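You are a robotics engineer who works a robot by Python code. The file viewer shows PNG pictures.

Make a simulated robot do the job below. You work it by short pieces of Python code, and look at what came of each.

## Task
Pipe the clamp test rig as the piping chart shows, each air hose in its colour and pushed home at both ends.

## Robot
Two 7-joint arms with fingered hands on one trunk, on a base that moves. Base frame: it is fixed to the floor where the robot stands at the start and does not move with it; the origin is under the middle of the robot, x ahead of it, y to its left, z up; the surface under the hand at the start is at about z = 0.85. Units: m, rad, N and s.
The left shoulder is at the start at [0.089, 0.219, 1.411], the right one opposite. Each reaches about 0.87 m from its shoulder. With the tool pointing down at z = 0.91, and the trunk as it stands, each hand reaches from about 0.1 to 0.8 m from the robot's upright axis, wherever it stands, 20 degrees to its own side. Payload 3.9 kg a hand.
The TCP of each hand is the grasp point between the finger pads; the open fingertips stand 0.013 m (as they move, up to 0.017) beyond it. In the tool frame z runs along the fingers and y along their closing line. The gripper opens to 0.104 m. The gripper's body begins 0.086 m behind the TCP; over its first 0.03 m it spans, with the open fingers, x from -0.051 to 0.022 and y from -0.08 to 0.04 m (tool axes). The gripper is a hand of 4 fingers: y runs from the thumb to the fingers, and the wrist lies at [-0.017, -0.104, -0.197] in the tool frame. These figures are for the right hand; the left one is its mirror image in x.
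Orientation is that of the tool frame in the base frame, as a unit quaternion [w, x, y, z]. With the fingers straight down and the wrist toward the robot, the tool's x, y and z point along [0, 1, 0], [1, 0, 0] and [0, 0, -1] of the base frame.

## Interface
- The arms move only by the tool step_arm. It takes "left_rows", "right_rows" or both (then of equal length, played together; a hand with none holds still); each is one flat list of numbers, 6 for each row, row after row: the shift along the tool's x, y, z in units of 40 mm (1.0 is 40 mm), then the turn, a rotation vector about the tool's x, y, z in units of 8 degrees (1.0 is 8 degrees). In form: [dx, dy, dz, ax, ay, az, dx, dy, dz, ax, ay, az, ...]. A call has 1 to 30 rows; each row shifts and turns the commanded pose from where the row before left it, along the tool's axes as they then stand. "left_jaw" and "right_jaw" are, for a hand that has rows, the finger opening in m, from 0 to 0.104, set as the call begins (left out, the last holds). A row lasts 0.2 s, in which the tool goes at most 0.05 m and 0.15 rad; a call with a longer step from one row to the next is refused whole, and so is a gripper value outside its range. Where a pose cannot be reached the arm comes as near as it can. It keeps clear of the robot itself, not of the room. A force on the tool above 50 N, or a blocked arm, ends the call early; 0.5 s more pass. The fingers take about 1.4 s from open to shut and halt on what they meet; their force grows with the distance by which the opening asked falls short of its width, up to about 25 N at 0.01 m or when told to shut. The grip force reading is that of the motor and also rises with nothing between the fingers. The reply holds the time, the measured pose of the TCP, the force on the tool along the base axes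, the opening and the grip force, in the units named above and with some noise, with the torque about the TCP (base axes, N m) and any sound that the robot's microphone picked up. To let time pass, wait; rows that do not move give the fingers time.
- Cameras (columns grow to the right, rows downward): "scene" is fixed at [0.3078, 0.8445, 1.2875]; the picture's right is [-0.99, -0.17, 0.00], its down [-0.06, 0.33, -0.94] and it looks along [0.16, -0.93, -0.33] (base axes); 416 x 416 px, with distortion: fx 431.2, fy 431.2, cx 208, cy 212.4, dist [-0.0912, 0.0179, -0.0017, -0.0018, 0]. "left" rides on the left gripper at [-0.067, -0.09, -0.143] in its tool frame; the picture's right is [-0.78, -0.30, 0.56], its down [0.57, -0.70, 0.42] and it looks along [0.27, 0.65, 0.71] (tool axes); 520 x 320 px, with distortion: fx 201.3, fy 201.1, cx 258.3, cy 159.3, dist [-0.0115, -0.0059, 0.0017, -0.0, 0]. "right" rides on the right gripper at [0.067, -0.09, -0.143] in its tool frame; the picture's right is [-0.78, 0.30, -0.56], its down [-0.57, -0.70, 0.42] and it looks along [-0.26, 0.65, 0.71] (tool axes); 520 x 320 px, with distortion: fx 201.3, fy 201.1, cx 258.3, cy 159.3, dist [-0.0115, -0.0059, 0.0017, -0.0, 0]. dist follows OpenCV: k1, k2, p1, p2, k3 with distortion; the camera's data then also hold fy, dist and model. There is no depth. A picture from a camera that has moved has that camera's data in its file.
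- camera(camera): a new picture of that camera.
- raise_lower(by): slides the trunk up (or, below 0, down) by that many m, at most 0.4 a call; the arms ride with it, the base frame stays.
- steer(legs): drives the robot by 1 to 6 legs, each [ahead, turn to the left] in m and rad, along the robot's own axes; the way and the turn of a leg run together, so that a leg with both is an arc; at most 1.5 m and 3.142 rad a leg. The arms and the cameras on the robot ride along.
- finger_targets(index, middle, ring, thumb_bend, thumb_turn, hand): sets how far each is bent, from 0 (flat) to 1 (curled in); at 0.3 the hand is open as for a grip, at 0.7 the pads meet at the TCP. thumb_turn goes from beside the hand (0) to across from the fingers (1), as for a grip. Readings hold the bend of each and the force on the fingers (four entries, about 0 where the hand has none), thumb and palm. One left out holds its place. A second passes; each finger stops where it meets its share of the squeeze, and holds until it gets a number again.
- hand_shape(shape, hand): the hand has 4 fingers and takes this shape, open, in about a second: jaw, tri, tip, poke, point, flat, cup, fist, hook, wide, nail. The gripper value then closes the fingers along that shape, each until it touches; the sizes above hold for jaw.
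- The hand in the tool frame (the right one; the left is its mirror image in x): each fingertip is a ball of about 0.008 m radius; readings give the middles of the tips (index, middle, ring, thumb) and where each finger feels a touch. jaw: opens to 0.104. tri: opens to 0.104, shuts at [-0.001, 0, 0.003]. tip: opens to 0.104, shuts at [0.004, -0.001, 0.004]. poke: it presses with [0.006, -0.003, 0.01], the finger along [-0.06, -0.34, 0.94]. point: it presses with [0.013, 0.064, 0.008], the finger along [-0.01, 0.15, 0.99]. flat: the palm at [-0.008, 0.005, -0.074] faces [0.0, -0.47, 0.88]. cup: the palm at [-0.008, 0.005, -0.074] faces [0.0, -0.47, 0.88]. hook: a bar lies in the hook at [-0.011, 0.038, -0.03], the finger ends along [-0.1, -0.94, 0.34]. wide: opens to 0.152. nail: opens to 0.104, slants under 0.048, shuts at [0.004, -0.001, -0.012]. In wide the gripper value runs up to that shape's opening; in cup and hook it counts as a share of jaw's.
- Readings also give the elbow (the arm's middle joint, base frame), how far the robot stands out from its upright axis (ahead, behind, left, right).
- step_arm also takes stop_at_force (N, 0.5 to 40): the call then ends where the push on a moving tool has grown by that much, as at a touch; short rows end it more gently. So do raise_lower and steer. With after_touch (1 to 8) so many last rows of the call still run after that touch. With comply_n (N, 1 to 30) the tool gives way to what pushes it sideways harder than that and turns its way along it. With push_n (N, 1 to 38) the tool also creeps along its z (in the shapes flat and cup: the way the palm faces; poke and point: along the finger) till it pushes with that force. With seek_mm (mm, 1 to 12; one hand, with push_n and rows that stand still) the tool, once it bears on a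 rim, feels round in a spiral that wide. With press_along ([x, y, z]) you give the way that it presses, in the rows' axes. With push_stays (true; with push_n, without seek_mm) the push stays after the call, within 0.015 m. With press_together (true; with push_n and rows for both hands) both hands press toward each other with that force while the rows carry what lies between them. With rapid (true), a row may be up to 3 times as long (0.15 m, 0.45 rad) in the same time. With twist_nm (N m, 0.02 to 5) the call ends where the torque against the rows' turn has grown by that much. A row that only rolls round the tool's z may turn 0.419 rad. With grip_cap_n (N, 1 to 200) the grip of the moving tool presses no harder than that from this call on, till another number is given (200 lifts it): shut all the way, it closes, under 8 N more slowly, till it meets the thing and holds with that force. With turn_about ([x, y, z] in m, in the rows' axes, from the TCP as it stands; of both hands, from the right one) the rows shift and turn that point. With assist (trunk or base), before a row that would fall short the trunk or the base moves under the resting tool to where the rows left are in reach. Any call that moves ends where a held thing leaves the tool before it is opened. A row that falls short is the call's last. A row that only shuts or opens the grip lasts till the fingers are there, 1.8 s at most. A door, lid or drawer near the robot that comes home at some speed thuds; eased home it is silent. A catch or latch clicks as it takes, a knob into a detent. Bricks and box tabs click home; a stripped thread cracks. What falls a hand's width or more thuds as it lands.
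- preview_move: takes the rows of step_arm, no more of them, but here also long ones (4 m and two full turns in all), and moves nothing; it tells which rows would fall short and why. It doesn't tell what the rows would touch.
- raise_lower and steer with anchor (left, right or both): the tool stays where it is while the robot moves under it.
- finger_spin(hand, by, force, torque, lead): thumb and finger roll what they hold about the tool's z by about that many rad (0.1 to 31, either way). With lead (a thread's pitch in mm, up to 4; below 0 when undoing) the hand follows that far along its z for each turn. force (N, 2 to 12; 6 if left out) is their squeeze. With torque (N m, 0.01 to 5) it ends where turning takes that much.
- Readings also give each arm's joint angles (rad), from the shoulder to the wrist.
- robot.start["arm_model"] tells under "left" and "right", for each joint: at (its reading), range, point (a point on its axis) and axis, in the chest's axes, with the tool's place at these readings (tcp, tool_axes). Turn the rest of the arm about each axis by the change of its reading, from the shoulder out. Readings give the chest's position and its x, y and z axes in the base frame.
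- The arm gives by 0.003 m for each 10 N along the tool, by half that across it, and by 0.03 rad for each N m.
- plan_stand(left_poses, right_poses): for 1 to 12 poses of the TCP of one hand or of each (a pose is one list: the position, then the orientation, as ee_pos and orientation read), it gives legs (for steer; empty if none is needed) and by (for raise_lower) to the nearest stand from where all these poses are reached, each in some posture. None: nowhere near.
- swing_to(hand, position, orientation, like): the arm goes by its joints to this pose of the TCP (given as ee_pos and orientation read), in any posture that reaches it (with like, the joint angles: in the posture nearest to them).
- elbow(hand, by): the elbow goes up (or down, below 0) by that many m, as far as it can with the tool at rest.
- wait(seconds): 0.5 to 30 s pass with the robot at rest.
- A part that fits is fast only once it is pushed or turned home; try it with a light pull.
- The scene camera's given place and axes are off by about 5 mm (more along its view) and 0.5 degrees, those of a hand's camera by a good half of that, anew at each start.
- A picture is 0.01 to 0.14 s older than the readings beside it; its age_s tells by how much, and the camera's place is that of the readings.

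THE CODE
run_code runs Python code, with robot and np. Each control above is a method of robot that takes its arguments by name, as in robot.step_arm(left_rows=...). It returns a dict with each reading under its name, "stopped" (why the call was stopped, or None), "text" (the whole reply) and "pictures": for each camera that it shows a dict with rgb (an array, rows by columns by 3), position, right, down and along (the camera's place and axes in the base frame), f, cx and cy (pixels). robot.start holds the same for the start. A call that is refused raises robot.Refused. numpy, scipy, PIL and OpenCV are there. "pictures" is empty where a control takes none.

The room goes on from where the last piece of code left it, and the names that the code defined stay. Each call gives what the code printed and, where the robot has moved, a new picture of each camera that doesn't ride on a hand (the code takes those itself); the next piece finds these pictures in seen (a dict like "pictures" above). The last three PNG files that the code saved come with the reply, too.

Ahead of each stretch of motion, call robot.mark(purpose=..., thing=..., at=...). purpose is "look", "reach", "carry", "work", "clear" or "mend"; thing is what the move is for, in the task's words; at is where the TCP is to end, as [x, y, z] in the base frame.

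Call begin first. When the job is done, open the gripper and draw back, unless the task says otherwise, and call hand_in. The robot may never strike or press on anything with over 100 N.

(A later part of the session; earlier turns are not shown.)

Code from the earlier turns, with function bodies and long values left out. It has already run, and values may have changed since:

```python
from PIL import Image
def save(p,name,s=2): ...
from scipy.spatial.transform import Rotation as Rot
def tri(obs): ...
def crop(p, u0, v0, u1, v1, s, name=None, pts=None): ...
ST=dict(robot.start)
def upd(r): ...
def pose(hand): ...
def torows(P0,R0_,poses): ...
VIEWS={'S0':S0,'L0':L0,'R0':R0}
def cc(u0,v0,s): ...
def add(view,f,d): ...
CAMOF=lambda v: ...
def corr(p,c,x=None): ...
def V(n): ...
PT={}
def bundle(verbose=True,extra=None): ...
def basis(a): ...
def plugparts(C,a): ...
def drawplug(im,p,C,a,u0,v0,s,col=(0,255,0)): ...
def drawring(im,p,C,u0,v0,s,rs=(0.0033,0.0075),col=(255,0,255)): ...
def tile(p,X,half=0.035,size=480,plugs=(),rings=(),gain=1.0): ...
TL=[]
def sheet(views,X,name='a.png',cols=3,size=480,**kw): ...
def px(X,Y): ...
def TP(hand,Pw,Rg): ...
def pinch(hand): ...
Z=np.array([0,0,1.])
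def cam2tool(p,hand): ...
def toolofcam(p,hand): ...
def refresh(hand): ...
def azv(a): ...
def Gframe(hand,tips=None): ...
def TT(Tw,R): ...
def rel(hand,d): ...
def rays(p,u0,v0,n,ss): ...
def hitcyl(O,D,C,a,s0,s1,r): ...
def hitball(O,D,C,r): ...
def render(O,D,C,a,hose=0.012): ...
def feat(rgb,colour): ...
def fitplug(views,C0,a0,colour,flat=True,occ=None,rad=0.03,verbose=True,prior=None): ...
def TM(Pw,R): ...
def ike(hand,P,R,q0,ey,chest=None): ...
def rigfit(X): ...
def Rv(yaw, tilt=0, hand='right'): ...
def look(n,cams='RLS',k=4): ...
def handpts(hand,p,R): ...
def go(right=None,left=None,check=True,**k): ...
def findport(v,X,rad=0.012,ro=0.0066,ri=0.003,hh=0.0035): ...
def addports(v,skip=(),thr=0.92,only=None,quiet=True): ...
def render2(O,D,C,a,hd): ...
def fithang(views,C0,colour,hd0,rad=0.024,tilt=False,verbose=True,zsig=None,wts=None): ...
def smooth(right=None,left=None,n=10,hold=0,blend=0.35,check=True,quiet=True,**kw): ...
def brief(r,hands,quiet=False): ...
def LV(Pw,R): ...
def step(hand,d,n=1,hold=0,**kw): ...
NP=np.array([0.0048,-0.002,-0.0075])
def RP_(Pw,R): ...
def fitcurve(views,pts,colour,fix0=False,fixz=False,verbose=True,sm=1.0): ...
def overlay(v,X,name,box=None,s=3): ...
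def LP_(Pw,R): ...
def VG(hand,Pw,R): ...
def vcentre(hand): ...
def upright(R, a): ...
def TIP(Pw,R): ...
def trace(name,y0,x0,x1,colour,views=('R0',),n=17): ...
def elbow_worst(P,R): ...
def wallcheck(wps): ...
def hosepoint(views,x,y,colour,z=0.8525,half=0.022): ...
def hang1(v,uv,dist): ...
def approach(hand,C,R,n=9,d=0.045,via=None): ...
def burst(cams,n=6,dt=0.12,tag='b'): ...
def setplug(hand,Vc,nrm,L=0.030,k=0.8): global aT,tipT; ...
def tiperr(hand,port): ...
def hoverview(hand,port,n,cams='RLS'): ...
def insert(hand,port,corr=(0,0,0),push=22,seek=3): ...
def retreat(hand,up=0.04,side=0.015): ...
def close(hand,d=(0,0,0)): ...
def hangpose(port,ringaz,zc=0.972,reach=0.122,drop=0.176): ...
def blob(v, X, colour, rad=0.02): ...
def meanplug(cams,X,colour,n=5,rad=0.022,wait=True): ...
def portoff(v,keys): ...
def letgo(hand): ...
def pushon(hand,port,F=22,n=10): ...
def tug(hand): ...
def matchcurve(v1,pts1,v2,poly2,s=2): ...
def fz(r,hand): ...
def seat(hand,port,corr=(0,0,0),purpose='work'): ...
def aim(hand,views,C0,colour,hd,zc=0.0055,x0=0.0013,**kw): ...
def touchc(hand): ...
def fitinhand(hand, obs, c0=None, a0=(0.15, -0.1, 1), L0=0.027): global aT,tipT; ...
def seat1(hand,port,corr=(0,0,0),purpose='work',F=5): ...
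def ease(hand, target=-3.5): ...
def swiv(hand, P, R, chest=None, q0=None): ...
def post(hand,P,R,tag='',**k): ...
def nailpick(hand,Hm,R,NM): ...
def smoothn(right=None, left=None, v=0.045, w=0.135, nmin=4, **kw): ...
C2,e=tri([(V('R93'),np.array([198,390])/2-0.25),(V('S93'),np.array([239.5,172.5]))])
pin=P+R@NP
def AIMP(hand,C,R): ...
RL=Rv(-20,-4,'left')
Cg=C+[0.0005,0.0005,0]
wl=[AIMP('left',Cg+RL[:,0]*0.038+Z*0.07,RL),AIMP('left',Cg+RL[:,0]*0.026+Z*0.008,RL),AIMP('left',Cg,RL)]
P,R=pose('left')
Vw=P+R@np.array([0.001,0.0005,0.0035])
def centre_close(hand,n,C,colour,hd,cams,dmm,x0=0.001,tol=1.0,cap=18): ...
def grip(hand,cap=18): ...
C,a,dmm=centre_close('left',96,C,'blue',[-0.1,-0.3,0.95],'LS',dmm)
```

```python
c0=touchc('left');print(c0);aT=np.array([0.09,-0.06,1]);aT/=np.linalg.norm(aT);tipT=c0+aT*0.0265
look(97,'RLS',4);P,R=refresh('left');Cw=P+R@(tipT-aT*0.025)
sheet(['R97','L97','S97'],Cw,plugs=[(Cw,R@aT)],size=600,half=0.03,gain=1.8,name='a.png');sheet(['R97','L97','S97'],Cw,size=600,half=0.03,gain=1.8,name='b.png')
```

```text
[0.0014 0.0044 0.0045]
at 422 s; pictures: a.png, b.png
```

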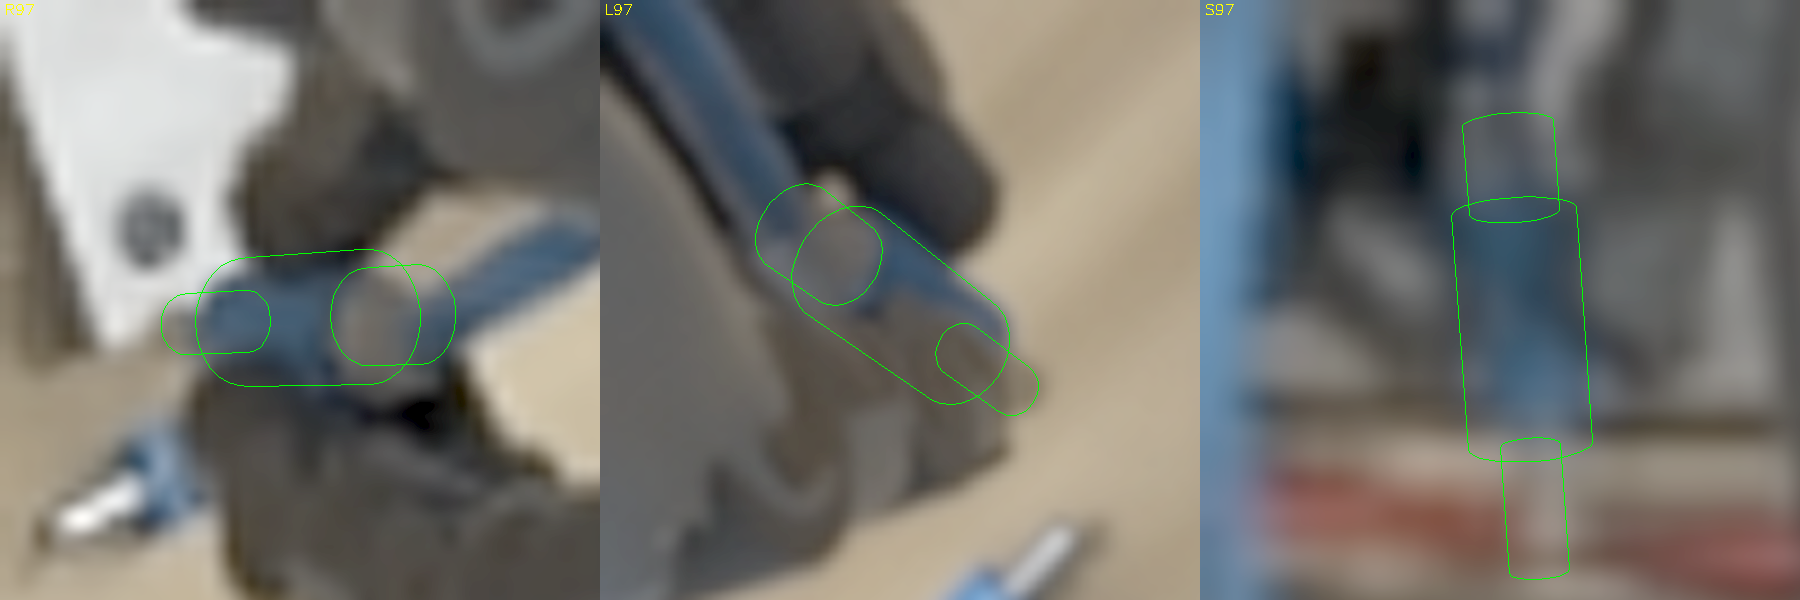

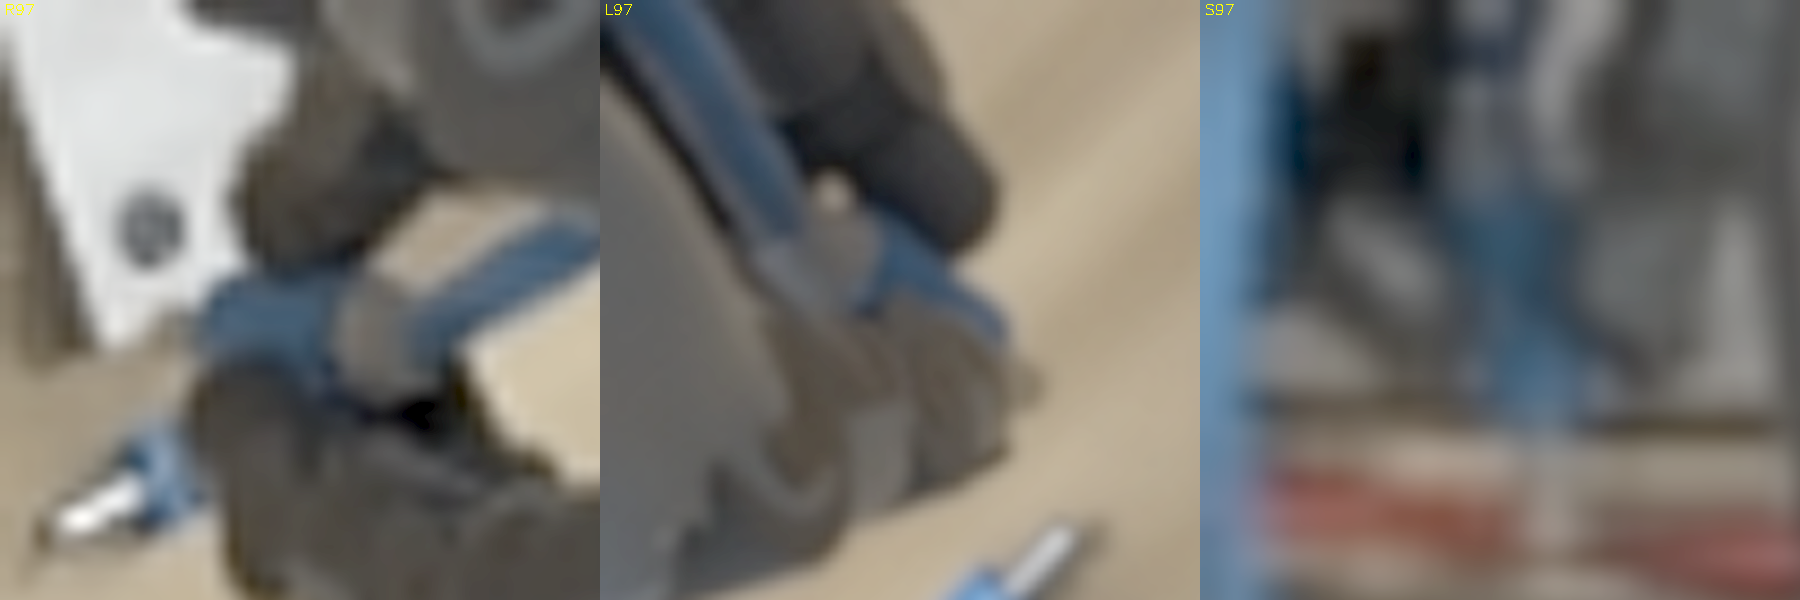

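```python
fitinhand('left',[(*px(795,238),0.046),(*px(1015,383),0.001),(*px(1540,430),0.013)],a0=(0.09,-0.06,1),L0=0.0265)
PL={'left':(aT.copy(),tipT.copy())}
def use(hand):
    global aT,tipT
    aT,tipT=PL[hand]
RL=Rv(-15,0,'left');VL=np.array([0.56,-0.085,1.135])
wl=[VG('left',[0.568,-0.15,1.06],Rv(-18,-2,'left')),VG('left',VL,RL)]
wr=[RP_([0.50,-0.265,1.13],Rv(133,5)),RP_([0.508,-0.218,1.085],Rv(133,10))];print(wallcheck(wr))
robot.mark(purpose='carry',thing='blue hose, hung from the left hand',at=[float(x) for x in wl[-1][0]])
smoothn(right=wr,left=wl,v=0.035,hold=1,quiet=False);print(ST['stands out'])
look(98,'RLS',1);save(VIEWS['R98'],'a.png',2);save(VIEWS['L98'],'b.png',2);crop(VIEWS['S98'],100,80,310,270,4,'c.png');
```

```text
c0 [1.4 4.4 4.5] x [ 0.07 -0.03 26.02 -0.29 -0.82] res [-0.1 -0.1 -0.  -0.1 -0.1  0.4] tip [ 2.9  2.9 30.4]
  worst elbow y -0.451 wrist y -0.342 reach 0.517 0.524
-0.4510609355497312
  rows 12
  ELBOW near wall 0.515
  424.5 right [0.5097, -0.2111, 1.0791] F [0.8, 0.1, -0.3] open 0.0 grip 5.1 ff [0.0, 0.1, 0.0, 0.0, 0.0, 0.0]
  424.5 left [0.5603, -0.086, 1.1388] F [0.0, 0.1, -1.5] open 0.0032 grip 18.3 ff [10.3, 10.8, 0.0, 0.0, 16.5, 0.0]
[0.622, 0.235, 0.32, 0.515]
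at 425 s; pictures: scene, a.png, b.png, c.png
```

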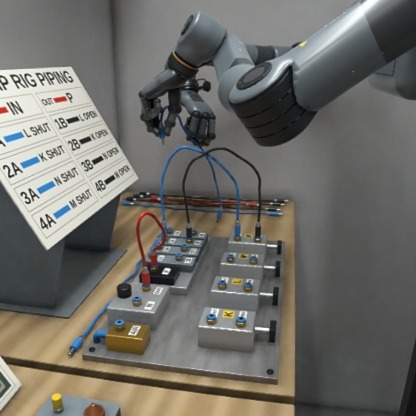

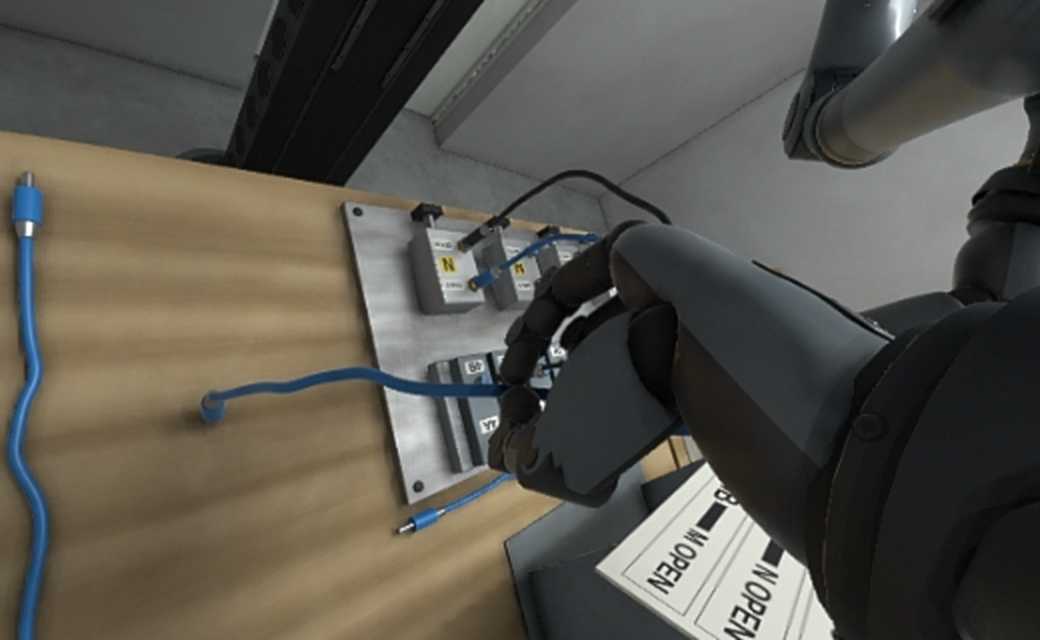

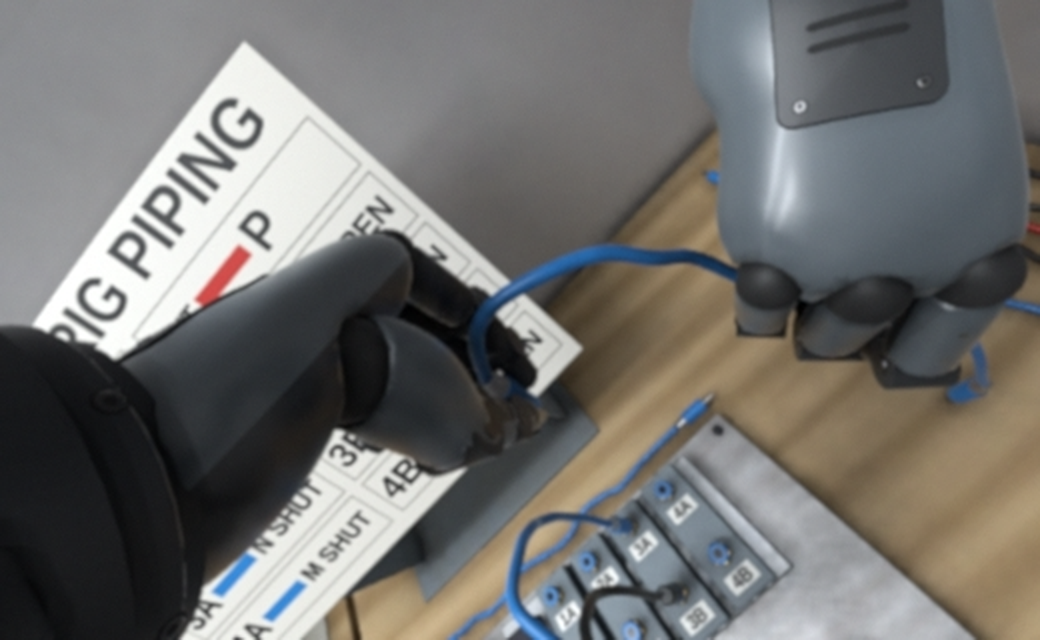

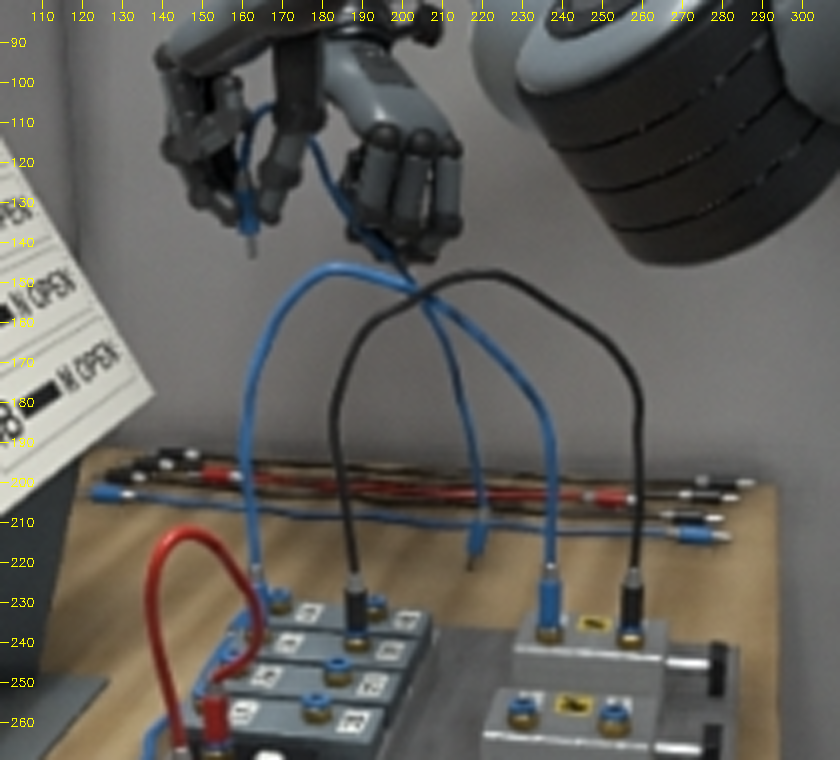

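```python
robot.mark(purpose='clear',thing='middle of the blue hose',at=[0.51,-0.31,1.07])
r=upd(robot.step_arm(right_rows=[0]*6,right_jaw=0.022))
wr=[RP_([0.505,-0.255,1.10],Rv(128,5)),RP_([0.53,-0.325,1.05],Rv(100,0))];print(wallcheck(wr))
smoothn(right=wr,v=0.04)
r=upd(robot.hand_shape(shape='tri',hand='right'));brief(r,('right','left'));print(ST['stands out'])
look(99,'RLS',1);save(VIEWS['R99'],'a.png',2);save(VIEWS['L99'],'b.png',2);crop(VIEWS['S99'],100,80,310,270,4,'c.png');
```

```text
worst elbow y -0.453 wrist y -0.422 reach 0.516 0.558
-0.453484939442766
  rows 10
  ELBOW near wall 0.527
  ELBOW near wall 0.527
  429.3 right [0.5348, -0.3215, 1.0409] F [0.1, -0.1, -0.2] open 0.0948 grip 0.1 ff [0.0, 0.0, 0.0, 0.1, 0.0, 0.1]
  429.3 left [0.5603, -0.0861, 1.1389] F [-0.5, -0.8, 0.0] open 0.0008 grip 18.0 ff [13.3, 10.5, 0.0, 0.0, 15.1, 0.0]
[0.614, 0.235, 0.32, 0.527]
at 429 s; pictures: scene, a.png, b.png, c.png
```

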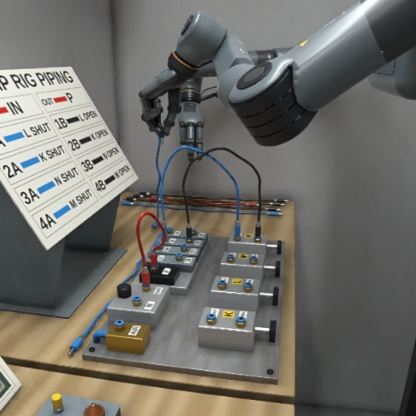

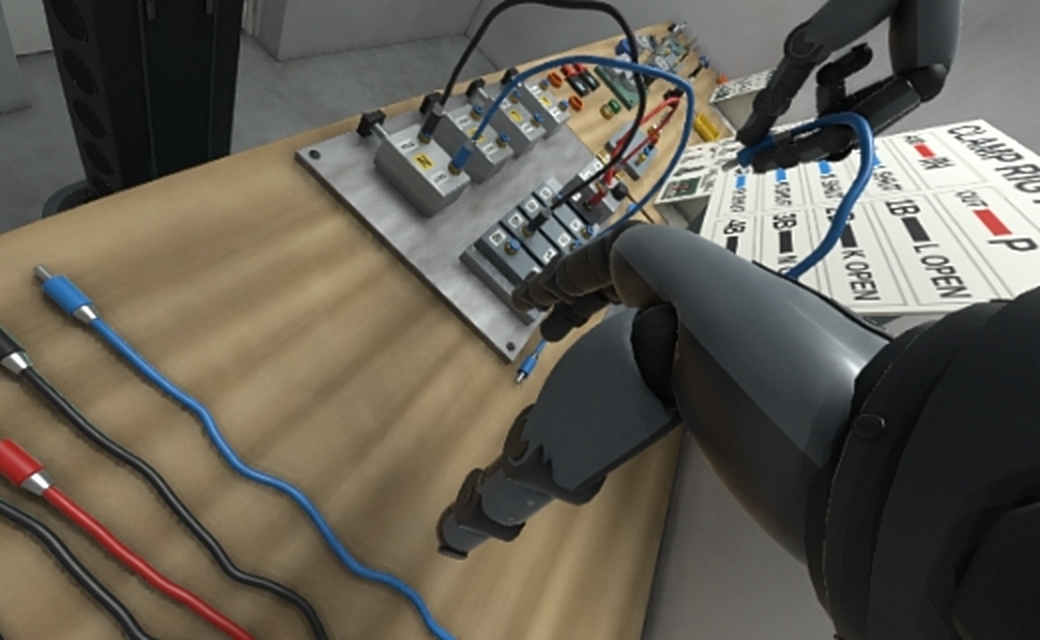

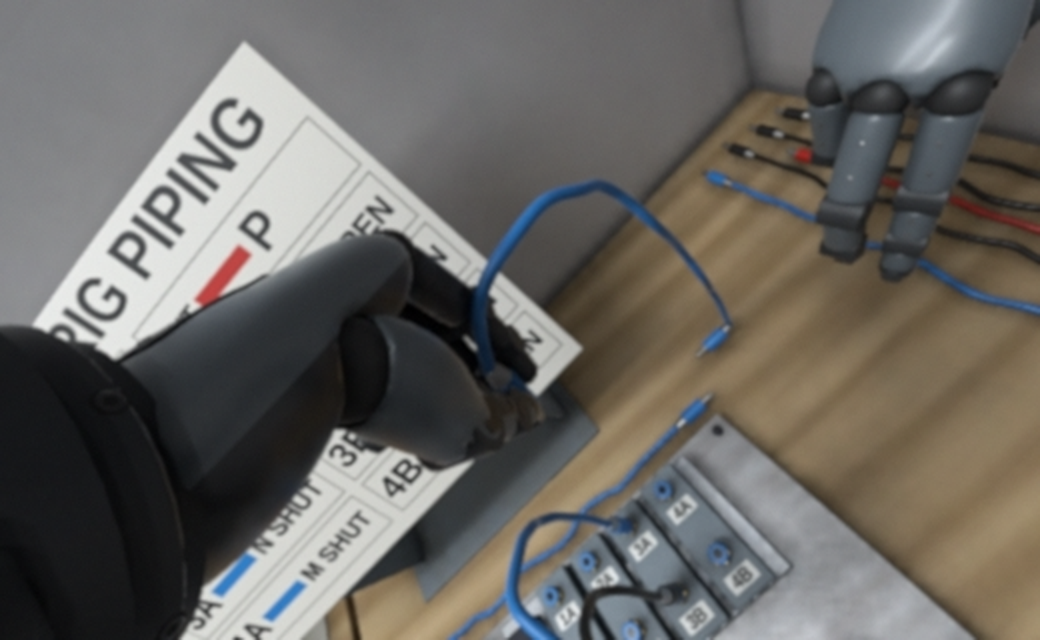

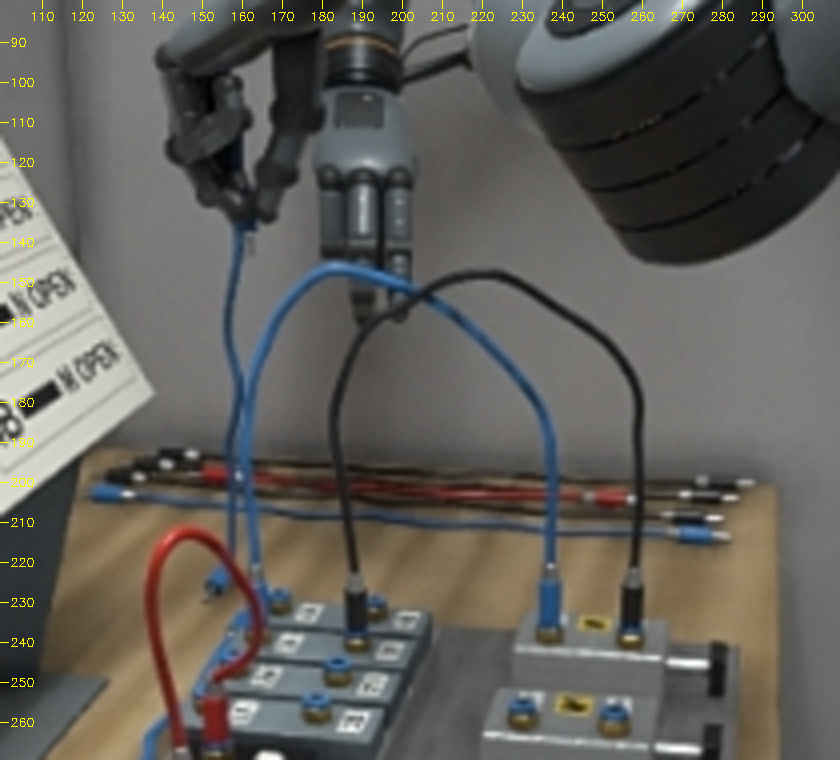

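```python
Jn,e=tri([(V('L99'),np.array([727,326])/2-0.25),(V('S99'),np.array([157,223]))]);print(Jn,e)
Tp,e=tri([(V('L99'),np.array([699,357])/2-0.25),(V('S99'),np.array([150,229.5]))]);print(Tp,e)
print(ST['left_fingertips'],ST['left_touch'])
```

```text
[ 0.6281 -0.2368  0.8583] [array([0.2, 0.1]), array([-0.2, -0.1])]
[ 0.6321 -0.1938  0.8542] [array([-1.4, -0.8]), array([1.1, 0.4])]
[[-0.0083, 0.0152, 0.0047], [0.0111, 0.004, 0.0008], [0.0306, -0.0054, -0.0653], [-0.0008, -0.0042, 0.0014]] [[-0.0049, 0.0121, 0.0035], [0.0057, 0.0063, 0.0043], None, [-0.0012, 0.0012, 0.0034]]
at 429 s; pictures: none, as the robot has not moved
```

```python
wl=[VG('left',[0.508,-0.09,1.186],Rv(-17,0,'left'))]
RR=Rv(25,-14);Ce=np.array([0.572,-0.232,0.877])
wr=[VG('right',[0.575,-0.325,0.98],Rv(65,-6)),AIMP('right',Ce-RR[:,0]*0.06+Z*0.035,RR)];print(wallcheck(wr))
robot.mark(purpose='reach',thing='hanging blue plug for 1A',at=[float(x) for x in wr[-1][0]])
smoothn(right=wr,left=wl,v=0.04,hold=1,right_jaw=0.032);print(ST['stands out'])
look(100,'RLS',1)
sheet(['R100','L100','S100'],Ce,size=500,half=0.07,gain=1.3,rings=[Ce])
```

```text
worst elbow y -0.456 wrist y -0.434 reach 0.558 0.576
-0.45596494588512276
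  rows 20
[0.663, 0.235, 0.322, 0.496]
at 436 s; pictures: scene, a.png
```

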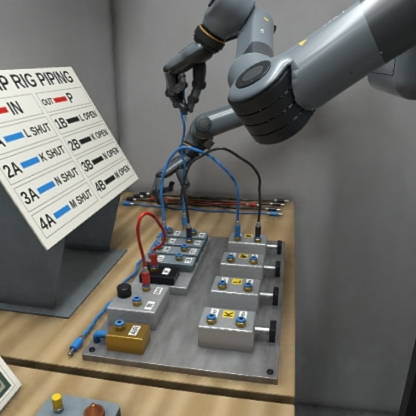

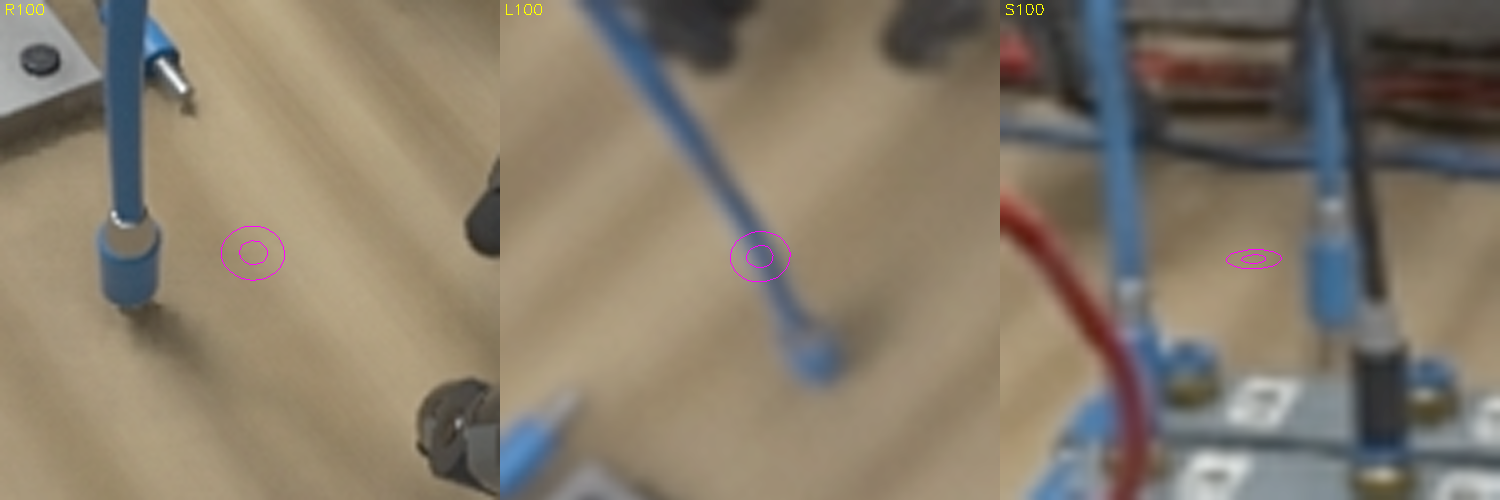

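```python
C,e=tri([(V('R100'),px(130,268)[1]),(V('S100'),px(1330,280)[1])]);print(C,e)
C,a=fithang(['R100','S100'],C,'blue',[0,0.05,1],tilt=True)
look(101,'RS',1);C1,a1=fithang(['R101','S101'],C,'blue',[0,0.05,1],tilt=True)
P,R=pose('left');Jl=P+R@(tipT-aT*0.046)
Xh,s=fitcurve(['R100','L100','S100'],[C-a*0.021,C+[-0.003,0.003,0.07],C+[-0.006,0.008,0.12],C+[-0.012,0.016,0.18]],'blue',fix0=True)
sheet(['R101','S101'],C1,plugs=[(C1,a1)],size=450,half=0.04,gain=1.3)
```

```text
[ 0.5475 -0.2195  0.877 ] [array([ 0.3, -0.3]), array([0.1, 0. ])]
hang [ 0.548  -0.218   0.8774] [ 0.0269  0.0246 -0.9993] [0.11 0.18 0.98] cost 43.2
hang [ 0.548  -0.2181  0.8782] [ 0.0462  0.0402 -0.9981] [0.12 0.18 0.98] cost 40.0
[[ 0.5474 -0.2185  0.8984]
 [ 0.5479 -0.2192  0.9478]
 [ 0.5469 -0.2171  0.9986]
 [ 0.536  -0.2086  1.0585]] length 0.162
at 436 s; pictures: a.png
```

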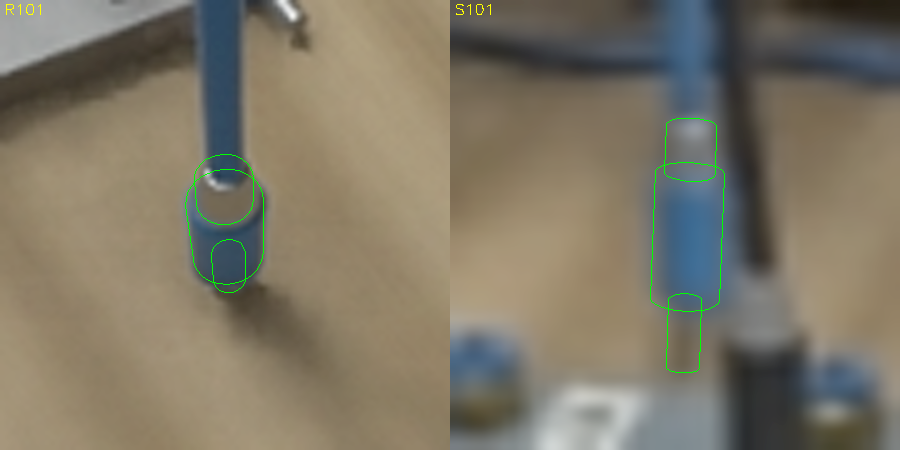

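```python
RR=Rv(25,-16);C=np.array([0.548,-0.218,0.8765])
wr=[AIMP('right',C-RR[:,0]*0.025+Z*0.012,RR),AIMP('right',C,RR)];print(wallcheck(wr))
smoothn(right=wr,v=0.03,nmin=6,hold=2)
C,a,dmm=centre_close('right',102,C,'blue',[0,0,1],'RS',None);print(dmm)
```

```text
worst elbow y -0.437 wrist y -0.386 reach 0.538 0.574
-0.4371931513818449
  rows 6
hang [ 0.5466 -0.2181  0.8773] [ 0.0349 -0.0018 -0.9994] [0.2  0.05 0.98] cost 31.8
  in hand [-0.1  0.4  4.9] axis [-0.29  0.04  0.96] shift (tool) [ 1.5 -0.2 -0.6]
[-0.6842  1.0829  0.9895]
at 438 s; pictures: scene, a.png
```

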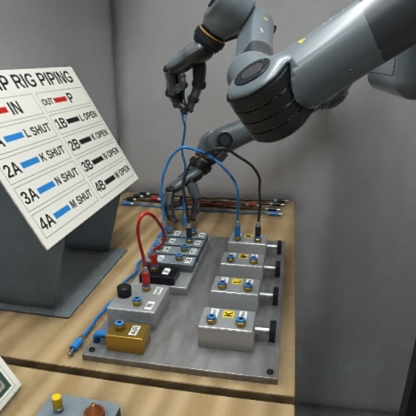

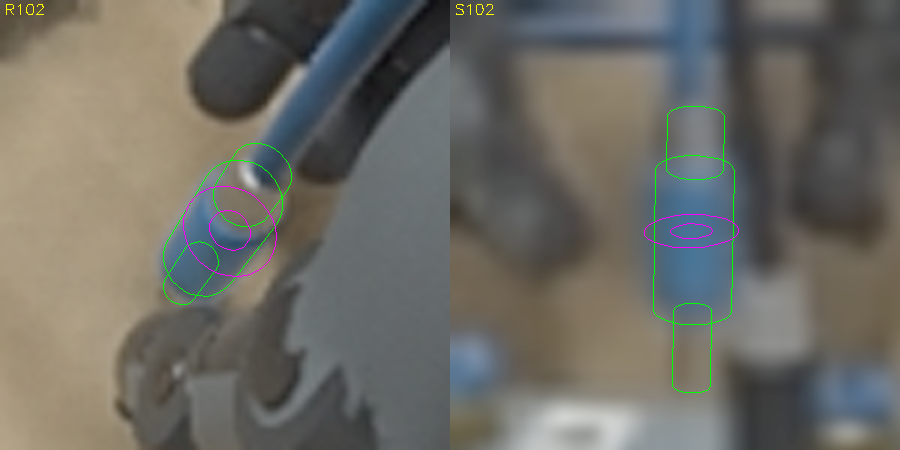

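```python
step('right',[-0.0006,0.0011,0.0],n=1,hold=1);grip('right')
c0=touchc('right');print(c0);aT=np.array([-0.15,-0.03,1]);aT/=np.linalg.norm(aT);tipT=c0+aT*0.0265
look(103,'RS',3);P,R=refresh('right');Cw=P+R@(tipT-aT*0.025)
sheet(['R103','S103'],Cw,plugs=[(Cw,R@aT)],size=600,half=0.03,gain=1.8,name='a.png');sheet(['R103','S103'],Cw,size=600,half=0.03,gain=1.8,name='b.png')
```

```text
438.0 right [0.5476, -0.2177, 0.8817] F [0.1, 0.2, -1.0] open 0.0329 grip 0.0 ff [0.1, 0.0, 0.0, 0.1, 0.1, 0.0]
  440.4 right [0.5475, -0.2177, 0.8815] F [0.5, -0.3, 0.5] open 0.0052 grip 13.0 ff [5.2, 7.0, 0.0, 0.1, 11.0, 0.0]
  tips [[0.0076, 0.0082, 0.004], [-0.0108, 0.0079, 0.0042], [-0.0005, -0.0123, 0.002]] touch [[0.0045, 0.0038, 0.0019], [-0.0078, 0.0038, 0.006], None, [-0.0004, -0.0058, 0.0035]]
[-0.0016  0.0008  0.0038]
at 440 s; pictures: scene, a.png, b.png
```

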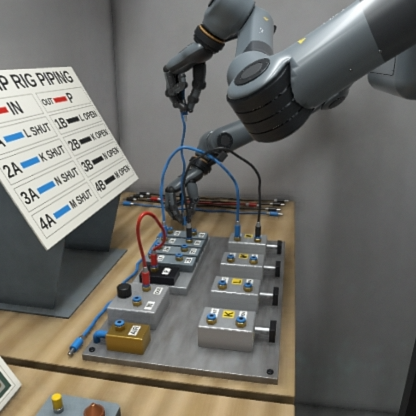

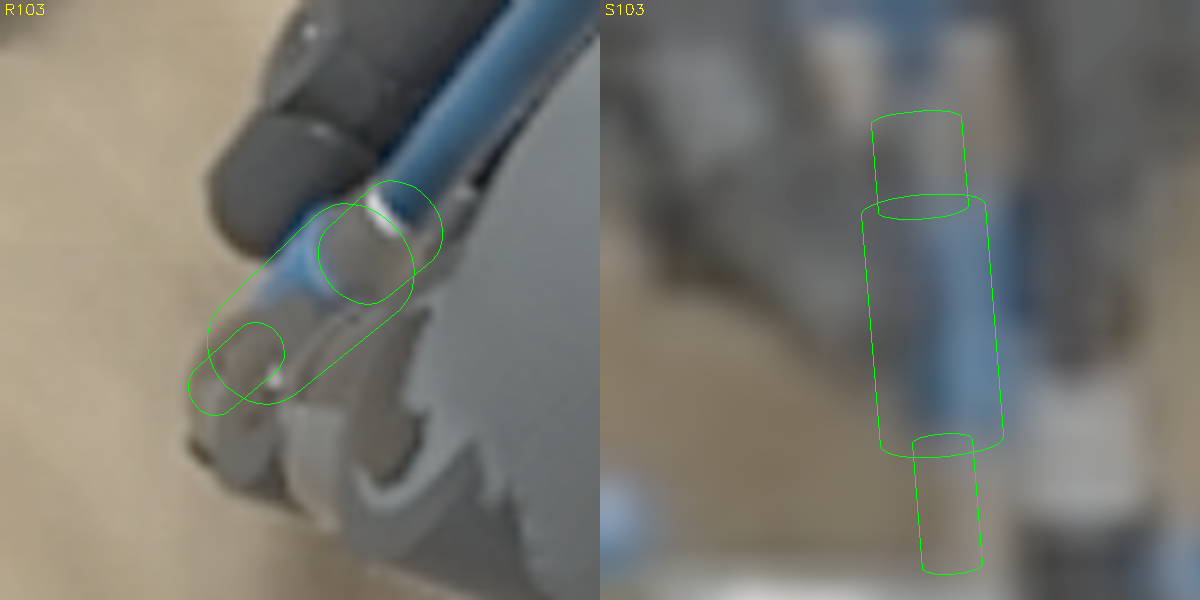

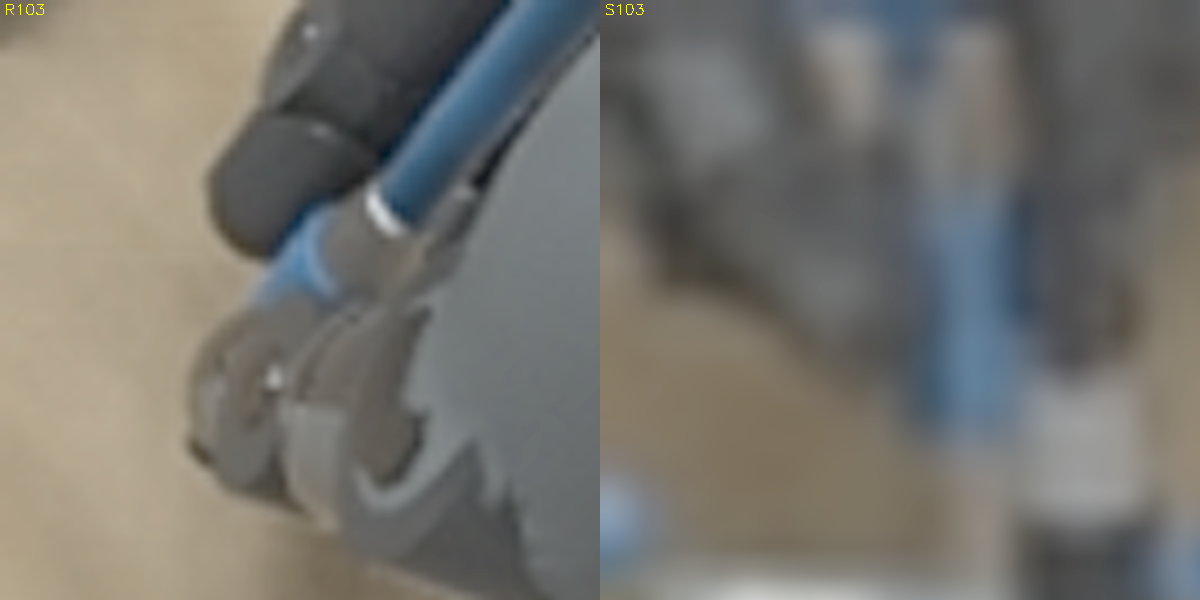

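```python
c0=touchc('right');a=np.array([-0.21,0.0,1]);a/=np.linalg.norm(a);PL['right']=(a,c0+a*0.026)
c0=touchc('left');print(c0,ST['left_finger forces']);a=np.array([0.07,-0.05,1]);a/=np.linalg.norm(a);PL['left']=(a,c0+a*0.026)
def TIPh(hand,Pw,yaw):
    a,t=PL[hand];R=upright(Rv(yaw,0,hand),a);return np.array(Pw,float)-R@t,R
def two(right,left,n,hold=0,**kw):
    # both hands through matching waypoints (same count), in step with each other
    rows={};K=len(right)
    for k,x in(('right',right),('left',left)):
        refresh(k);W=[pose(k)]+x;u=np.r_[0,np.cumsum(kw.get('dur',np.ones(K)))];u=u/u[-1]
        from scipy.interpolate import PchipInterpolator as PC
        fp=PC(u,np.array([w[0] for w in W]));fr=PC(u,np.array([Rot.from_matrix(w[1]@W[0][1].T).as_rotvec() for w in W]))
        t=np.arange(1,n+1)/n;e=0.15;vv=np.clip(np.minimum(t-0.5/n,1-t+0.5/n)/e,0,1);vv=np.sin(vv*np.pi/2)**2;s=np.cumsum(vv)/vv.sum()
        ps=[(fp(a),Rot.from_rotvec(fr(a)).as_matrix()@W[0][1]) for a in s];rows[k]=torows(*pose(k),ps)
        rw=np.array(rows[k]).reshape(-1,6);print('  ',k,'max step',(np.linalg.norm(rw[:,:3],axis=1).max()*0.04).round(3),(np.radians(8)*np.linalg.norm(rw[:,3:],axis=1).max()).round(3))
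        if k=='right': print('   worst elbow',min(elbow_worst(*p)[0] for p in ps).round(3));pr=ps
        else: print('   plug distance',np.round([np.linalg.norm(a[0]-b[0]) for a,b in zip(ps,pr)][::3],2))
    kw.pop('dur',None);t=robot.preview_move(**{k+'_rows':v for k,v in rows.items()})['text']
    if not t.startswith('every row is in reach') or kw.pop('dry',False): print(t[:600]);return None
    r=upd(robot.step_arm(**{k+'_rows':v+[0.]*6*min(hold,30-n) for k,v in rows.items()},**kw));brief(r,('right','left'))
    for k,x in(('right',right),('left',left)):
        P,R=refresh(k);print('   err',k,((P-x[-1][0])*1000).round(1))
    return r
wr=[TIPh('right',[0.565,-0.19,1.05],28),TIPh('right',[0.568,-0.05,1.125],28),TIPh('right',[0.556,0.055,1.07],26),TIPh('right',PT['1A']+Z*0.008,25)]
wl=[TIPh('left',[0.485,-0.01,1.15],-18),TIPh('left',[0.44,0.12,1.06],-18),TIPh('left',[0.398,0.165,0.98],-16),TIPh('left',PT['LS']+Z*0.008,-15)]
robot.mark(purpose='carry',thing='blue hose to 1A and L SHUT',at=[float(x) for x in wr[-1][0]])
r=two(wr,wl,28,hold=2,dur=[1.15,1,0.85,1.1])
```

```text
[-0.0011  0.0068  0.0037] [13.3, 10.4, 0.1, 0.0, 14.7, 0.0]
   right max step 0.033 0.018
   worst elbow -0.473
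   left max step 0.033 0.017
   plug distance [0.33 0.28 0.23 0.22 0.22 0.23 0.22 0.21 0.2  0.2 ]
  446.5 right [0.5513, 0.0628, 0.9481] F [0.8, -0.2, -0.5] open 0.0046 grip 17.8 ff [8.3, 11.3, 0.0, 0.0, 16.1, 0.0]
  446.5 left [0.3852, 0.1732, 0.9537] F [-0.5, -0.6, -0.6] open 0.0005 grip 17.4 ff [13.6, 10.5, 0.1, 0.1, 14.6, 0.0]
   err right [-0.7  1.6 -0.8]
   err left [-2.1  0.6  2.5]
at 447 s; pictures: scene
```

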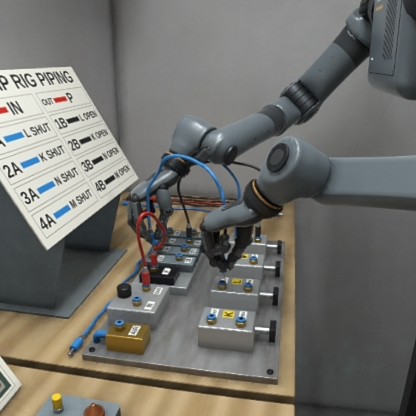

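```python
def hov2(n,pl,pr,k=3,half=0.032,size=520):
    look(n,'RLS',k)
    for hand,port,name in(('left',pl,'a.png'),('right',pr,'b.png')):
        if port is None: continue
        use(hand);P,R=refresh(hand);print(hand,'tip-port mm',(tiperr(hand,port)*1000).round(1),'touch centre',(touchc(hand)*1000).round(1),ST[hand+'_finger forces'])
        X=PT[port]+Z*0.018;vs=[c+str(n) for c in 'RLS']
        sheet(vs,X,plugs=[(P+R@(tipT-aT*0.025),R@aT)],rings=[PT[port]],size=size,half=half,gain=1.6,name=name);A=np.array(Image.open(name))
        sheet(vs,X,size=size,half=half,gain=1.6,name=name);Image.fromarray(np.vstack([np.array(Image.open(name)),A])).save(name);TLS[hand]=list(TL)
TLS={}
def pxh(hand,X,Y):
    TL[:]=TLS[hand];return px(X,Y)
hov2(104,'LS','1A');save(VIEWS['R104'],'c.png',2)
```

```text
left tip-port mm [-2.1  0.6 10.5] touch centre [-0.6  7.5  3. ] [13.6, 10.5, 0.1, 0.1, 14.6, 0.0]
right tip-port mm [-0.7  1.7  7.2] touch centre [-1.8  0.4  3.8] [8.3, 11.3, 0.0, 0.0, 16.1, 0.0]
at 447 s; pictures: a.png, b.png, c.png
```

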